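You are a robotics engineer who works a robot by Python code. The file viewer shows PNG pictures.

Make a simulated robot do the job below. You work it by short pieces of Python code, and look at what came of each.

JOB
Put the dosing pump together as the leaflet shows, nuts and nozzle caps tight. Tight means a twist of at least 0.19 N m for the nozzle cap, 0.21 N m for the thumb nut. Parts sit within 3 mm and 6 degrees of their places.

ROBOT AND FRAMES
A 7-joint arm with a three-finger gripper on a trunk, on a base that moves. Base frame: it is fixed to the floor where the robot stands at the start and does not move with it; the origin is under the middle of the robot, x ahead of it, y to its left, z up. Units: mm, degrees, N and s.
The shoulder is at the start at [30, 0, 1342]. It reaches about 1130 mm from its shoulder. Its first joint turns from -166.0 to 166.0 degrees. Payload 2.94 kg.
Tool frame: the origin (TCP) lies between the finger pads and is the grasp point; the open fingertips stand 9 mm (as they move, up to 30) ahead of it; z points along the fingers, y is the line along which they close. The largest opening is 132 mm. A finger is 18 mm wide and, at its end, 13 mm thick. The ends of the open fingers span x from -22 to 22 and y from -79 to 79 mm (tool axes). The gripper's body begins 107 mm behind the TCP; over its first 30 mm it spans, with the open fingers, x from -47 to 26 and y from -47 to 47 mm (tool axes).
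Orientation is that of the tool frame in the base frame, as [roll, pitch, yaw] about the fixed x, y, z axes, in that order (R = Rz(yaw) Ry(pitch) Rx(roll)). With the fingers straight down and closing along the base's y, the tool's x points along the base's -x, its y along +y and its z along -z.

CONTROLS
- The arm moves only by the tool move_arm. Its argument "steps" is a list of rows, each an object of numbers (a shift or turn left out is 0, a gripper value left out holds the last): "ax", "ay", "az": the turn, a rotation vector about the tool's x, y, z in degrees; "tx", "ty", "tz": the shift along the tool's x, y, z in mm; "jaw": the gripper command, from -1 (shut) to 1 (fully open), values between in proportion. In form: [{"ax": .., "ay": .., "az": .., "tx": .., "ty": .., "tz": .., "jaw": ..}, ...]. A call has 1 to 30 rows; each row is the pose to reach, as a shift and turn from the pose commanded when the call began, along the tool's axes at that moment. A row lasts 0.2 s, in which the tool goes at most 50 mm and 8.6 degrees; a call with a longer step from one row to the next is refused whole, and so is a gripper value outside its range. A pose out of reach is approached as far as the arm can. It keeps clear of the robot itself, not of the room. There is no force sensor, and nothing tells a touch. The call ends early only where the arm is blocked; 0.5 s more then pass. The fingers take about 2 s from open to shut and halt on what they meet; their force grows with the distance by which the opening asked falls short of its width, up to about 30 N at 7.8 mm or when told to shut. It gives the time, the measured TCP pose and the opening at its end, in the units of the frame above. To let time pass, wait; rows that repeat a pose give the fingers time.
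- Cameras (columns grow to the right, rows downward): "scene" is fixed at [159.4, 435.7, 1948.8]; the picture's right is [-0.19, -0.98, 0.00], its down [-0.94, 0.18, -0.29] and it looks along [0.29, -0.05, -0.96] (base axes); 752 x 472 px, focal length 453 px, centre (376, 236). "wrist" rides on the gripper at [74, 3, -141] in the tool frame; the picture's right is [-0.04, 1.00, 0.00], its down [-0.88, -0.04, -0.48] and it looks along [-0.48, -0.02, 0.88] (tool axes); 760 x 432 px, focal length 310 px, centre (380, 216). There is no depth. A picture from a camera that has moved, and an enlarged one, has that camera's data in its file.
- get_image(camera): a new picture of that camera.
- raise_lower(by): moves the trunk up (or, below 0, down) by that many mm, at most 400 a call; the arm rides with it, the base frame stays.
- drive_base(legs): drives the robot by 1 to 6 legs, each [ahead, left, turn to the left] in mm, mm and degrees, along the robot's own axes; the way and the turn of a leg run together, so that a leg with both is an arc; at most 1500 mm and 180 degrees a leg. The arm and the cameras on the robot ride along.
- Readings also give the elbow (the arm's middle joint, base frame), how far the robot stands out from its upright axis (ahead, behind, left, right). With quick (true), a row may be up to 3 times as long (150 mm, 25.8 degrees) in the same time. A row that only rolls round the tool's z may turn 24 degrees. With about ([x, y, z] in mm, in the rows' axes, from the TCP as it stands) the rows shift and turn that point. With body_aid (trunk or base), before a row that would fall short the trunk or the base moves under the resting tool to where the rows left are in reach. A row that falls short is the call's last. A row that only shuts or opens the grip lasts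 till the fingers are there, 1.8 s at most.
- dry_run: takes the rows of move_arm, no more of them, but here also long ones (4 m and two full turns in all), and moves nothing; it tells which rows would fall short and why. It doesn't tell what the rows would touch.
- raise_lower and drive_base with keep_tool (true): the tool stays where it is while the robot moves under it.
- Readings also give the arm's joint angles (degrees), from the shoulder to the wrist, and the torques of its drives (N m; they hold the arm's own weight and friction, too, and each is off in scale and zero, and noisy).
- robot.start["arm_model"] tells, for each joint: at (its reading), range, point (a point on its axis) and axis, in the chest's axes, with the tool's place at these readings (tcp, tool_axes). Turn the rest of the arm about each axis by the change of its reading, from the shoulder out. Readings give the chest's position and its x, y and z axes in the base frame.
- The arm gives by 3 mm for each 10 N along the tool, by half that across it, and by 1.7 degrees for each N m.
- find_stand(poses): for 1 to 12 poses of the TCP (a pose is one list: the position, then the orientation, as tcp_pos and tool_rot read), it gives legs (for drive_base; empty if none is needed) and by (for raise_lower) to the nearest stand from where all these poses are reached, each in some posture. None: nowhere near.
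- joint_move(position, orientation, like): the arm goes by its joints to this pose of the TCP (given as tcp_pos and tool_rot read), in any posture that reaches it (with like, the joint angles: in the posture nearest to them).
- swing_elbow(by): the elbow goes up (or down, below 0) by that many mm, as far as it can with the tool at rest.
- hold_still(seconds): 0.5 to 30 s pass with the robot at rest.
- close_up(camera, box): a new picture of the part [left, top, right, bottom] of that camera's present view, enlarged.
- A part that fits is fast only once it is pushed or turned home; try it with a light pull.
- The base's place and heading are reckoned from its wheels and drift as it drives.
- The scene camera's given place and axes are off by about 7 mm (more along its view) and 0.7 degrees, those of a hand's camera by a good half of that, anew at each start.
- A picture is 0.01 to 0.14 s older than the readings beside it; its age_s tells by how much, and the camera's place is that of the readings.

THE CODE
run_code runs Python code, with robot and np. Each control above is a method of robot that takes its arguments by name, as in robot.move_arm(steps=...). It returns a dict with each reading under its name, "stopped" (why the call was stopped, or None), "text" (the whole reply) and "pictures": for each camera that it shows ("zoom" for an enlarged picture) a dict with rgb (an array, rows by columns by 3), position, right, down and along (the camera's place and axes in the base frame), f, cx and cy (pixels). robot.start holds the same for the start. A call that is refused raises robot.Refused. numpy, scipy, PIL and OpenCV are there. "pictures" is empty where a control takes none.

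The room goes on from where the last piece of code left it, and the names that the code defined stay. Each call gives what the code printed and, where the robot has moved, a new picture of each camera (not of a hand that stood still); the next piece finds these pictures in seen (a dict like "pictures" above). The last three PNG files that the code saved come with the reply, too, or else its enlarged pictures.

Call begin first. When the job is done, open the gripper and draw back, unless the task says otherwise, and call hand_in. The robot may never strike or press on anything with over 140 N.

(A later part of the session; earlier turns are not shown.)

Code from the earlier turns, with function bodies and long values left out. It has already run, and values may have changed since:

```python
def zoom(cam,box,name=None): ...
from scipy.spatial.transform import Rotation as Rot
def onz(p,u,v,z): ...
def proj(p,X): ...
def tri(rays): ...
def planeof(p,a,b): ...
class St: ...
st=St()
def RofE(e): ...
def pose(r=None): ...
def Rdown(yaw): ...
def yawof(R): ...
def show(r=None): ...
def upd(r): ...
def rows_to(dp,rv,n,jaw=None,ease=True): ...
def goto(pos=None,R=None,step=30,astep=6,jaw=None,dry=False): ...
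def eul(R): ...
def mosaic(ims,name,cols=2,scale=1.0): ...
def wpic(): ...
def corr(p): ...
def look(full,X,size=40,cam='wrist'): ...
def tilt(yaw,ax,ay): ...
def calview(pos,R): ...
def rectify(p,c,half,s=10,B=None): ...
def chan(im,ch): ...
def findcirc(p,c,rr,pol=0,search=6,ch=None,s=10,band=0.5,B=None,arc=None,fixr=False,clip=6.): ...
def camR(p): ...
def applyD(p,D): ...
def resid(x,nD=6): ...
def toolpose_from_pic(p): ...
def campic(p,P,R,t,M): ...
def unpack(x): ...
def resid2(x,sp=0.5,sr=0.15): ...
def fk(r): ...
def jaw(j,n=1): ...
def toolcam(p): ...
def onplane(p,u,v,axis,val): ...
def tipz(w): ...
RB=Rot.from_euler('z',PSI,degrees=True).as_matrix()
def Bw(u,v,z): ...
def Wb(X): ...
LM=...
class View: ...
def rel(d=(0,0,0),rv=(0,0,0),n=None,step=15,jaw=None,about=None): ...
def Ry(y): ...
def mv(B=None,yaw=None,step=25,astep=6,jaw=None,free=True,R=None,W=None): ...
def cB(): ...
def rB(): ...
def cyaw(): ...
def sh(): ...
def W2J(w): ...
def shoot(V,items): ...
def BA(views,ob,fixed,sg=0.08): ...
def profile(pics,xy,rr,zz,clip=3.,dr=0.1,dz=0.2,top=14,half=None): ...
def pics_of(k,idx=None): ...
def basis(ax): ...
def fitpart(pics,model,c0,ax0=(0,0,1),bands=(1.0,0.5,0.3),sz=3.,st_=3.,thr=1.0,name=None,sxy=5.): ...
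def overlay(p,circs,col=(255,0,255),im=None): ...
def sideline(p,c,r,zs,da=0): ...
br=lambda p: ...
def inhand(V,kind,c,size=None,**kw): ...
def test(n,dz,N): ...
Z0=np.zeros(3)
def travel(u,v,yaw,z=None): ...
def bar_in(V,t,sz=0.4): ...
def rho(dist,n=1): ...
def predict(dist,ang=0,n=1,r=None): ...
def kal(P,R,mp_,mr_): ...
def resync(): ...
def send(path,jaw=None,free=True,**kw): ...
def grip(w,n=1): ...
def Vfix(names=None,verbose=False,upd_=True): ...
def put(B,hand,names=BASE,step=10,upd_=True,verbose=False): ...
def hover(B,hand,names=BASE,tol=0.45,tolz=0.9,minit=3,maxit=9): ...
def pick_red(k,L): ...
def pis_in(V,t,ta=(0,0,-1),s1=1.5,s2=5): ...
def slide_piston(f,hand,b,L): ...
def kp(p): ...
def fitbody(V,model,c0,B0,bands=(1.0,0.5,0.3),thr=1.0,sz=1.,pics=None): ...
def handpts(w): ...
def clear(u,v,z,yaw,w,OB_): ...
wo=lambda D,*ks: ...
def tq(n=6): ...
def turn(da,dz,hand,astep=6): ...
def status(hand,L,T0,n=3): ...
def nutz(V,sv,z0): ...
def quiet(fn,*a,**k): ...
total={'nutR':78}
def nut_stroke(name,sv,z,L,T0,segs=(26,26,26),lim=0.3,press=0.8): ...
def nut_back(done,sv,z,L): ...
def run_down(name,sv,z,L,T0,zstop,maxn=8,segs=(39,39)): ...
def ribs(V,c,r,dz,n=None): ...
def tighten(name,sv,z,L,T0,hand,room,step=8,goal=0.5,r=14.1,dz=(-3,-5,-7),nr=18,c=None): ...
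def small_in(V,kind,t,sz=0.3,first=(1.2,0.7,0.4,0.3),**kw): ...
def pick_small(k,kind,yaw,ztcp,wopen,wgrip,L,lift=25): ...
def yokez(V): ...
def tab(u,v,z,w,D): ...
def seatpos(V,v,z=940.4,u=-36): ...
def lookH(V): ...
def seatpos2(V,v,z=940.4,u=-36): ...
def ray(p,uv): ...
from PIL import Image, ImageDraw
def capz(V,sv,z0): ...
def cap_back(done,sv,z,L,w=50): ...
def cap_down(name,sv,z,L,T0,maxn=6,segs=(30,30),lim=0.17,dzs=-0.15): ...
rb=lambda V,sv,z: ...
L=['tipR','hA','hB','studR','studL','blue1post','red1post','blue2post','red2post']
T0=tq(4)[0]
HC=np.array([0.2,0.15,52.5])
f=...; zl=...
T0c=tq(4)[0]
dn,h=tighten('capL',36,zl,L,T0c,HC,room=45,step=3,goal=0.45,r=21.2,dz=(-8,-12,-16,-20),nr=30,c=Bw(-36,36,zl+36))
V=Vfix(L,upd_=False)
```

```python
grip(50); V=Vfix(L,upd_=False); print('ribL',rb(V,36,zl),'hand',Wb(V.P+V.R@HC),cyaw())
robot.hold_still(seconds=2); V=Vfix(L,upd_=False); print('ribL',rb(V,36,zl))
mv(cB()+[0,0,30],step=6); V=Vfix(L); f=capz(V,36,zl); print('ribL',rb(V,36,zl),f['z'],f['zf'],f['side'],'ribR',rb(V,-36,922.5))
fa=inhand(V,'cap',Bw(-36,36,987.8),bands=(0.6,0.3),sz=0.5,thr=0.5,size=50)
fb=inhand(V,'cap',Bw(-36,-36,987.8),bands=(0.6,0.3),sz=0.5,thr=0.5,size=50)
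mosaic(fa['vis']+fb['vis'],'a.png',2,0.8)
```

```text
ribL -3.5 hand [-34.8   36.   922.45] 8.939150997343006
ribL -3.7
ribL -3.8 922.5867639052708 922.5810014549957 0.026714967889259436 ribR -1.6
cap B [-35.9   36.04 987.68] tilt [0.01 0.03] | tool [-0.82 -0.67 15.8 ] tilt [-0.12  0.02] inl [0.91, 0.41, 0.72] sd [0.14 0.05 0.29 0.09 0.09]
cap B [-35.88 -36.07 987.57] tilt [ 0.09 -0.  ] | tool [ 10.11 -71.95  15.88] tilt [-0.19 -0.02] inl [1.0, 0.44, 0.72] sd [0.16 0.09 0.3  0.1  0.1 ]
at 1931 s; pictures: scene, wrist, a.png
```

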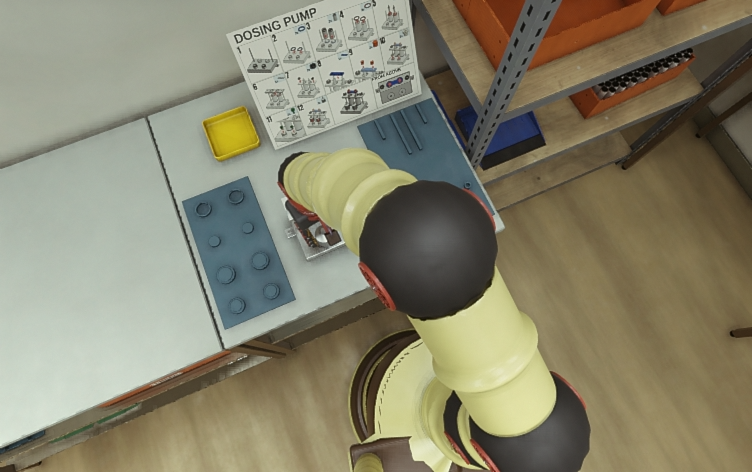

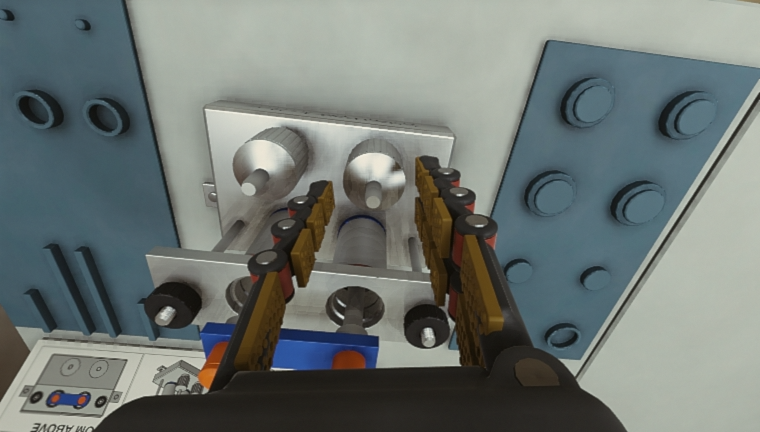

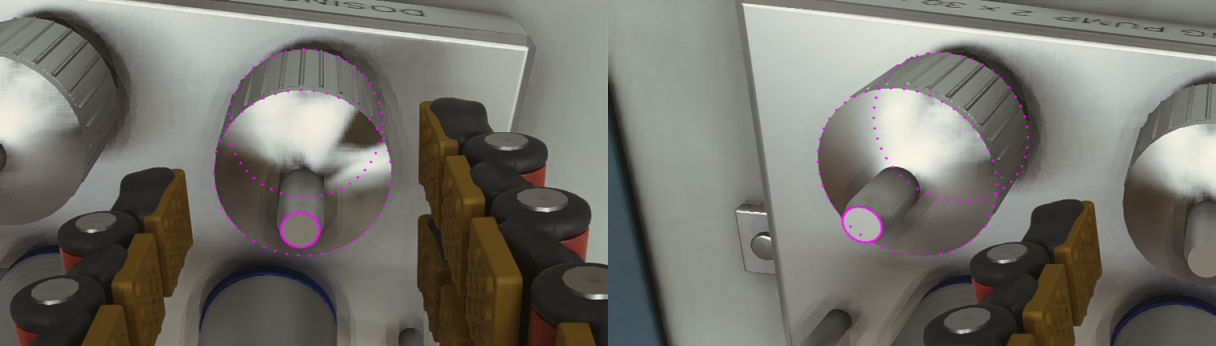

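```python
mv((-36,36,1040),step=12); mv((-36,-36,1040),0,step=15)
LM['tipL']=dict(c=Bw(-35.95,36,987.75),r=4.0,pol=0,ch=None,s=0.1,band=0.3); LM.pop('gL',None)
L=['tipR','tipL','hA','hB','studR','studL','blue1post','red1post']
V=put((-36,-36,1015),Z0,L,step=10); V=put((-36,-35.5,997),Z0,L,step=8); print('ribR',rb(V,-36,922.5),V.used)
mv((-36,-36,1060),step=12); mv((-120,0,1090),step=15); grip(120)
V=Vfix(L,verbose=True)
mosaic([br(V.z(Bw(0,0,970),260))],'a.png',1,1.5)
```

```text
at [ -36.06  -35.66 1017.05] err [-0.06  0.34  2.05] e [-0.03  0.21  1.23] tilt [0.14 0.17] n 8 w 50.2 tq [-0.81, -28.47, -20.38, -13.33, -0.06, 0.0, -0.26]
at [-36.56 -35.64 996.83] err [-0.56 -0.14 -0.17] e [-0.39 -0.09 -0.09] tilt [0.15 0.18] n 8 w 50.2 tq [-1.36, -28.24, -19.81, -12.3, -0.2, -0.06, -0.16]
ribR 1.0 ['tipR', 'tipL', 'hA', 'hB', 'studR', 'studL', 'blue1post', 'red1post']
  miss red1post (np.float64(15.78), np.float64(0.05), np.float64(0.12))
  fix ['tipR', 'tipL', 'hA', 'hB', 'studR', 'studL', 'blue1post'] e [-0.33 -0.13 -0.01 -0.06  0.02 -0.03] maxres 2.3
at 1940 s; pictures: scene, wrist, a.png
```

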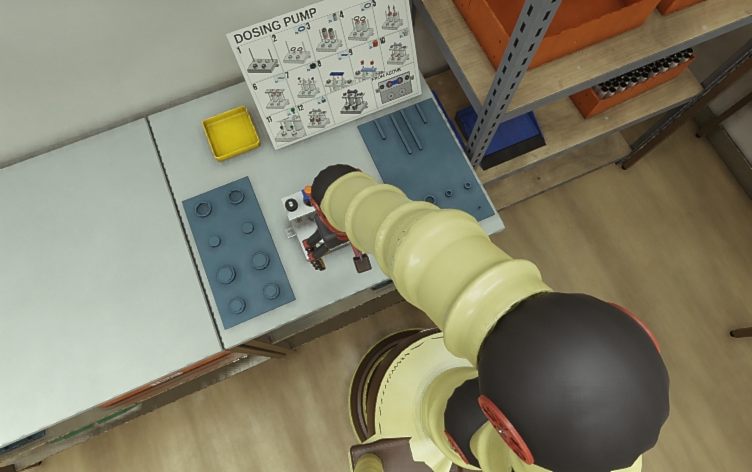

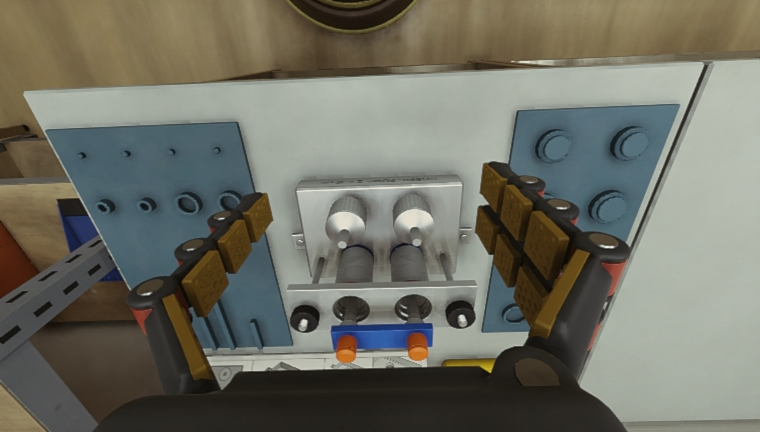

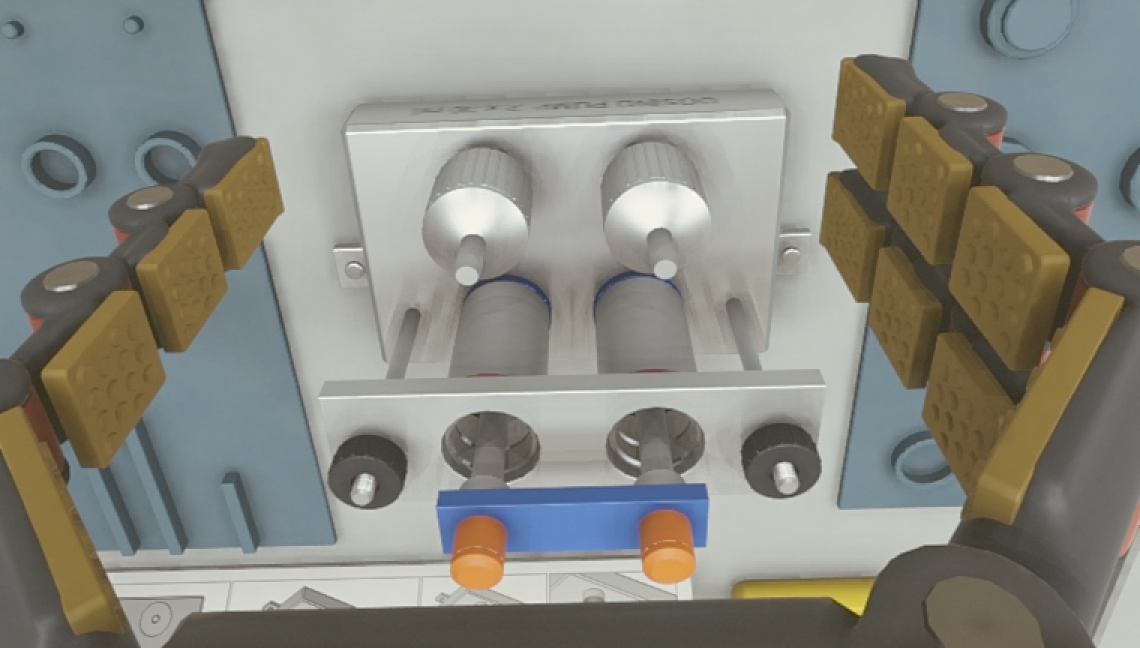

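```python
Rt=Ry(0)@Rot.from_euler('y',-30,degrees=True).as_matrix(); print('fingers dir',RB.T@Rt[:,2])
if (RB.T@Rt[:,2])[0]<0: Rt=Ry(0)@Rot.from_euler('y',30,degrees=True).as_matrix(); print(RB.T@Rt[:,2])
mv((-150,0,1090),step=15); r=mv((-150,0,1020),R=Rt,step=12,astep=4); print(r['stopped'])
V=Vfix(['tipR','tipL','studR','studL','hA','blue1post'],verbose=True)
p=V.z(Bw(0,0,975),240)
I3=np.eye(3); C=[]
for s in (-1,1):
    C+=[(Bw(36.3,32.3*s,1054.5),9,I3),(Bw(36,78*s,1017),13.45,I3),(Bw(36.4,32.5*s,986.3),25,I3),(Bw(-36,36*s,922.5),21,I3)]
mosaic([br(p)],'a.png',1,1.6); mosaic([overlay(p,C)],'b.png',1,1.6)
im=Image.open('a.png').rotate(180); im.save('a.png'); im=Image.open('b.png').rotate(180); im.save('b.png')
```

```text
fingers dir [ 0.5  -0.   -0.87]
None
  miss studR (np.float64(2.77), np.float64(0.16), np.float64(0.62))
  miss studL (np.float64(2.94), np.float64(0.16), np.float64(0.12))
  miss blue1post (np.float64(12.95), np.float64(0.39), np.float64(0.36))
  fix ['tipR', 'tipL', 'hA'] e [-1.19  0.06 -0.89 -0.16  0.03  0.04] maxres 0.4
at 1943 s; pictures: scene, wrist, a.png, b.png
```

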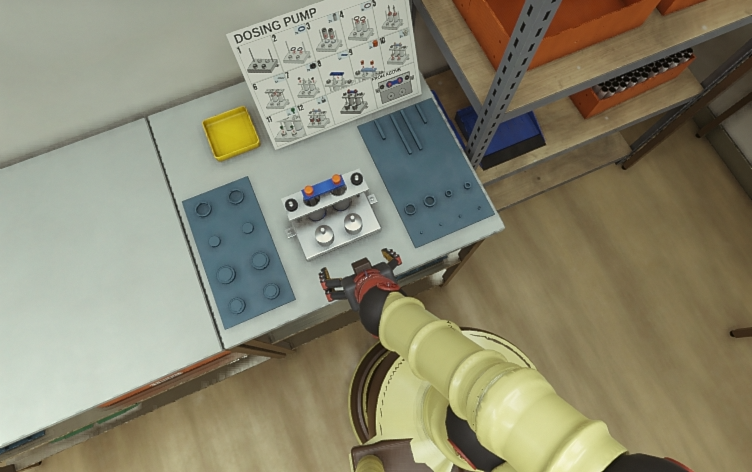

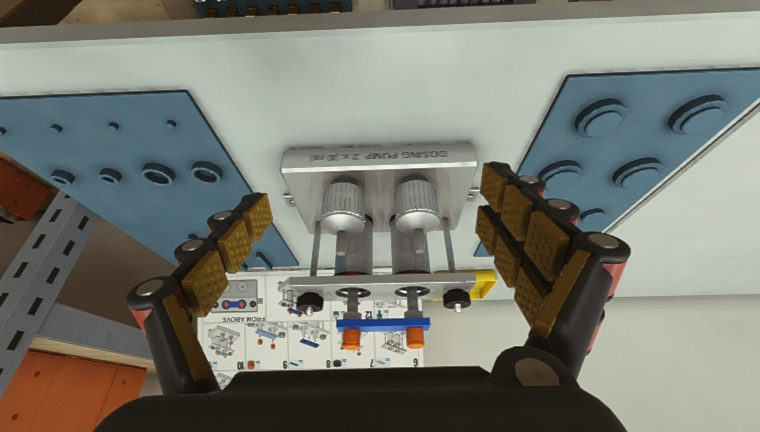

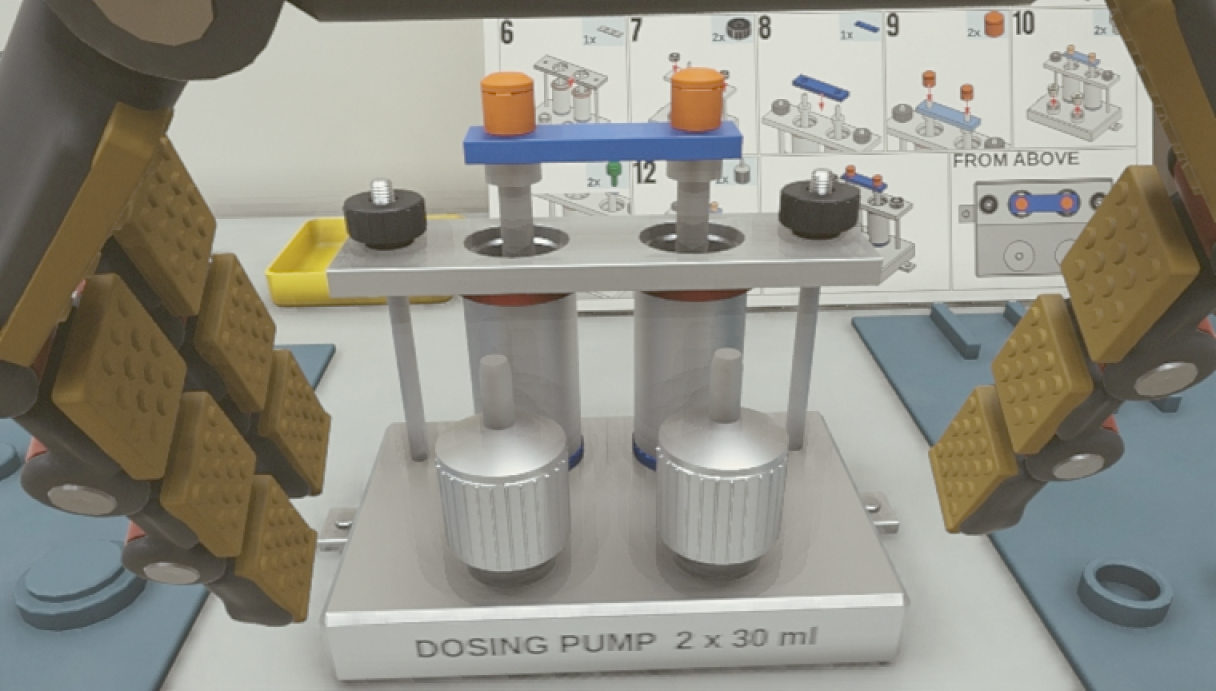

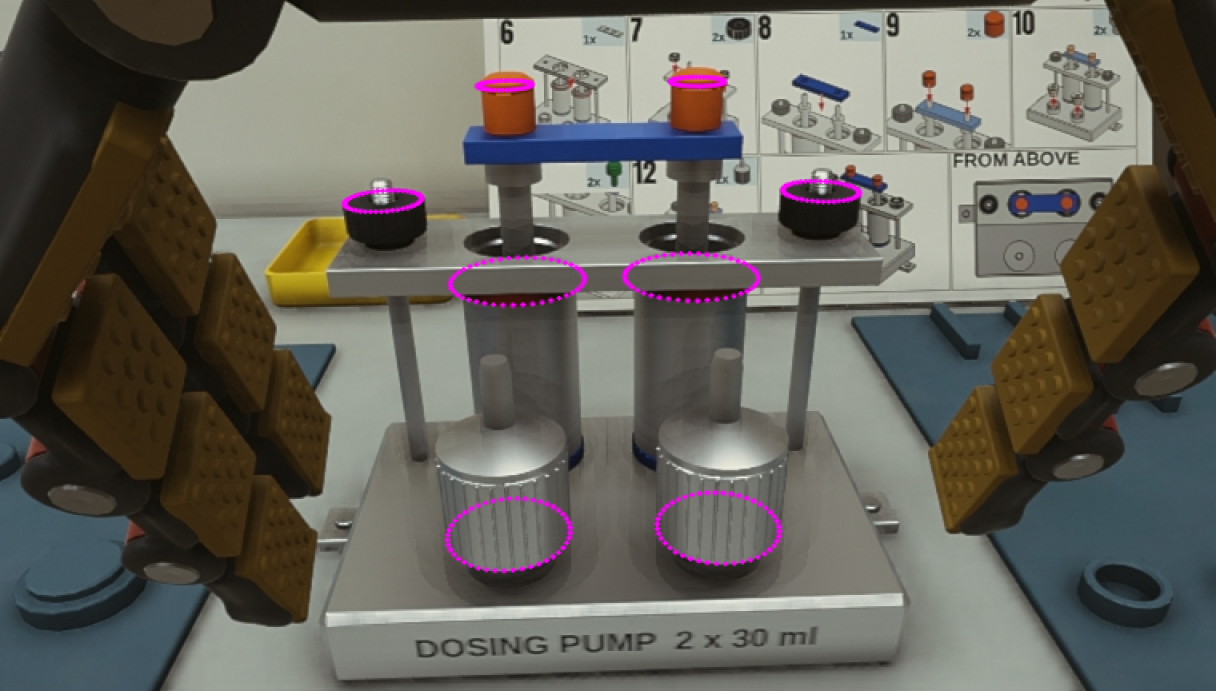

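```python
mv((-150,0,1100),R=Ry(0),step=12,astep=4); mv((-120,0,1130),step=15); mv((70,0,1130),step=20)
V=Vfix(['tipR','tipL','studR','studL','hA','hB','red1post'],verbose=True)
vis=[]
for s in (-1,1):
    f=inhand(V,'or',Bw(36.2,32*s,1054.5),bands=(1.5,0.8,0.4),sz=0.4,thr=0.4); vis+=f['vis']
    f=inhand(V,'nut',Bw(36,78*s,1017),bands=(0.8,0.4),sz=0.4,thr=0.25); vis+=f['vis']
mosaic(vis,'b.png',2,0.6)
p=V.z(Bw(20,0,1010),200); mosaic([br(p)],'a.png',1,1.5)
```

```text
fix ['tipR', 'tipL', 'studR', 'studL', 'hA', 'hB', 'red1post'] e [ 0.75  0.54  0.44 -0.02  0.03 -0.04] maxres 2.3
or B [  36.85  -32.54 1054.68] tilt [ 0.03 -0.25] | tool [ 34.43 -31.79  76.38] tilt [-0.03  0.07] inl [0.78, 1.0, 1.0] sd [0.07 0.05 0.3  0.21 0.19]
nut B [  36.02  -78.05 1017.09] tilt [ 0.84 -0.52] | tool [ 35.09 -77.5  113.72] tilt [-0.83 -0.21] inl [1.0, 0.75] sd [0.07 0.09 0.32 0.46 0.5 ]
or B [  36.28   31.61 1054.75] tilt [0.01 0.25] | tool [35.24 32.35 76.65] tilt [-0.    0.56] inl [0.79, 1.0, 1.0] sd [0.05 0.06 0.3  0.2  0.19]
nut B [  36.05   78.05 1017.1 ] tilt [0.74 0.86] | tool [ 35.64  78.59 114.56] tilt [-0.73  1.17] inl [0.99, 0.74] sd [0.03 0.1  0.31 0.48 0.56]
at 1949 s; pictures: scene, wrist, b.png, a.png
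```

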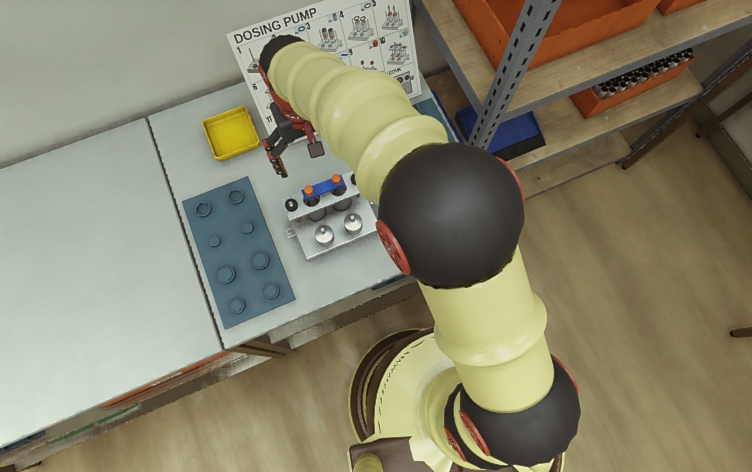

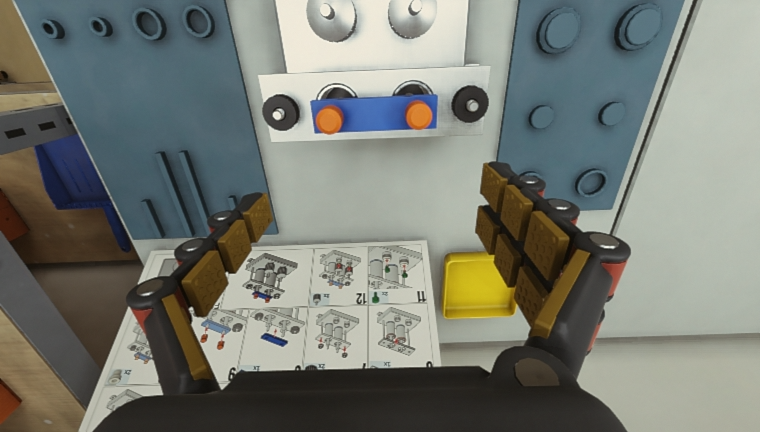

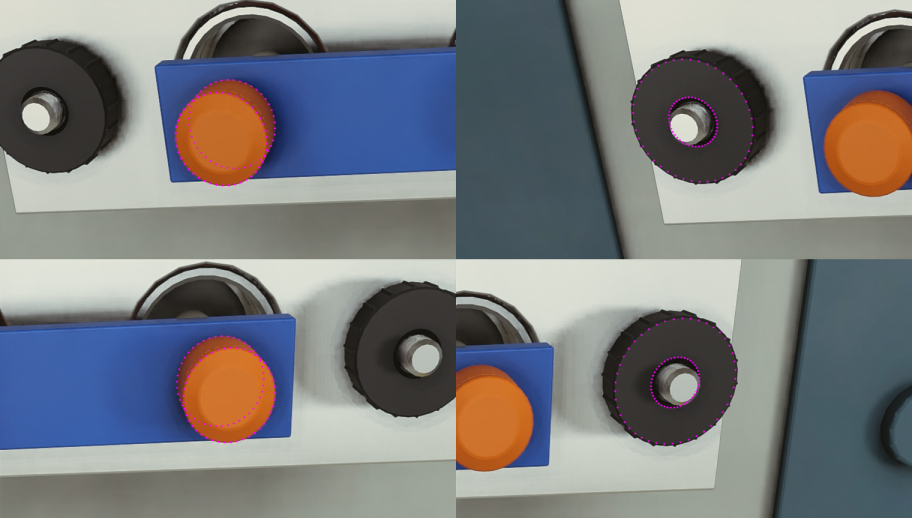

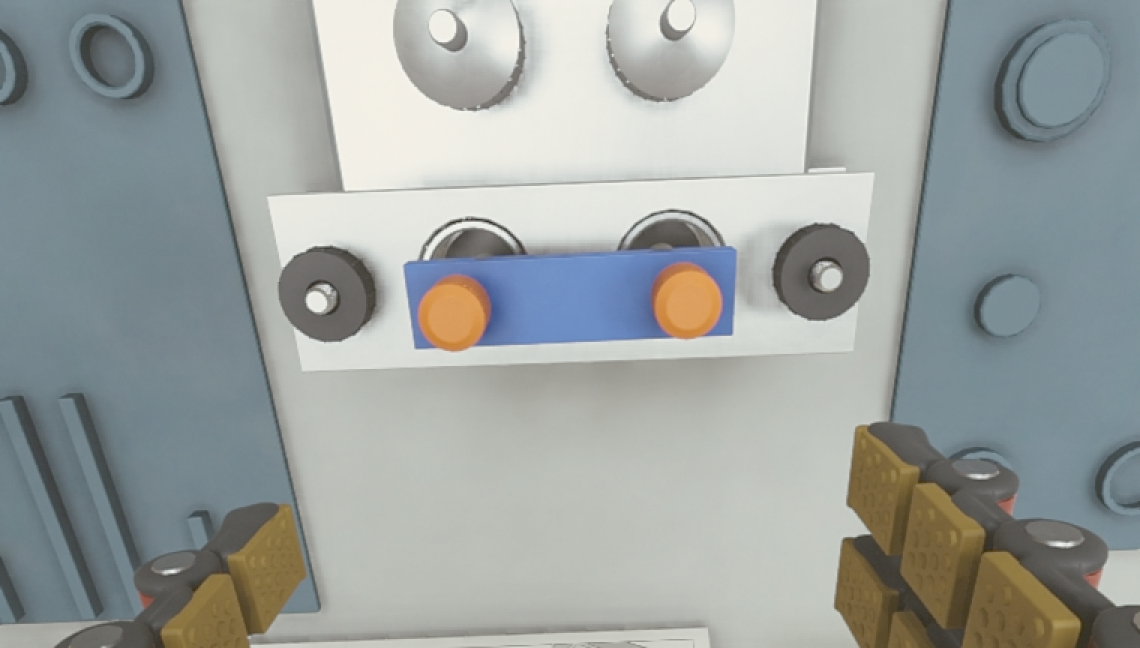

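```python
grip(132); mv((-170,0,1150),step=20); robot.hold_still(seconds=2); print(cB(),st.r['gripper_width'],st.r['stopped'])
```

```text
[-170.41    0.99 1149.28] 132.0 None
at 1955 s; pictures: scene, wrist
```

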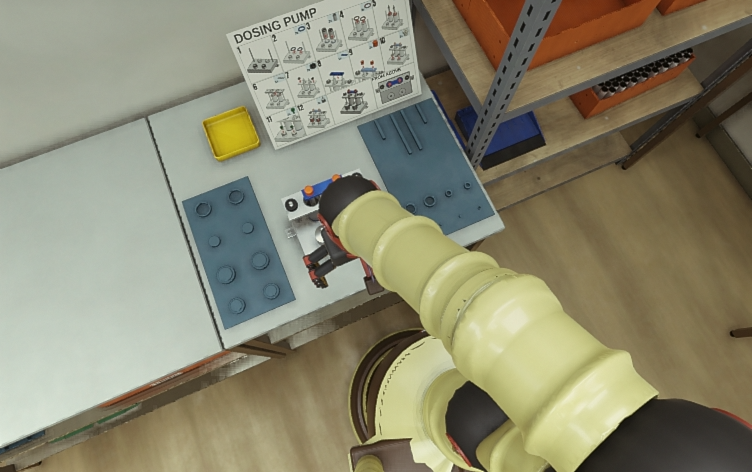

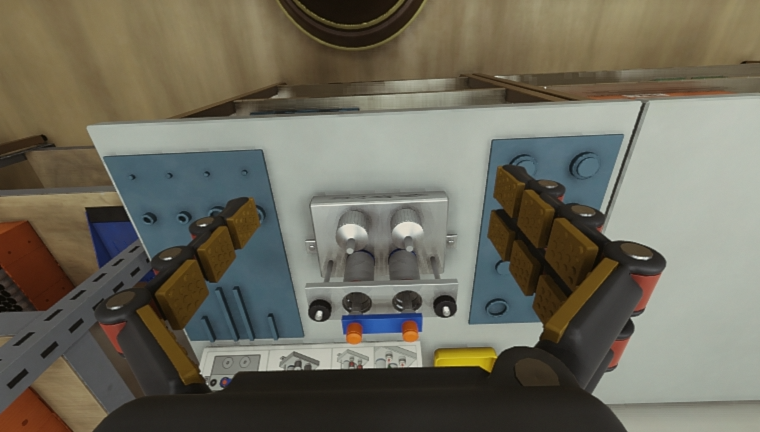

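Request:
hand_in()

```text
Handed in.
```

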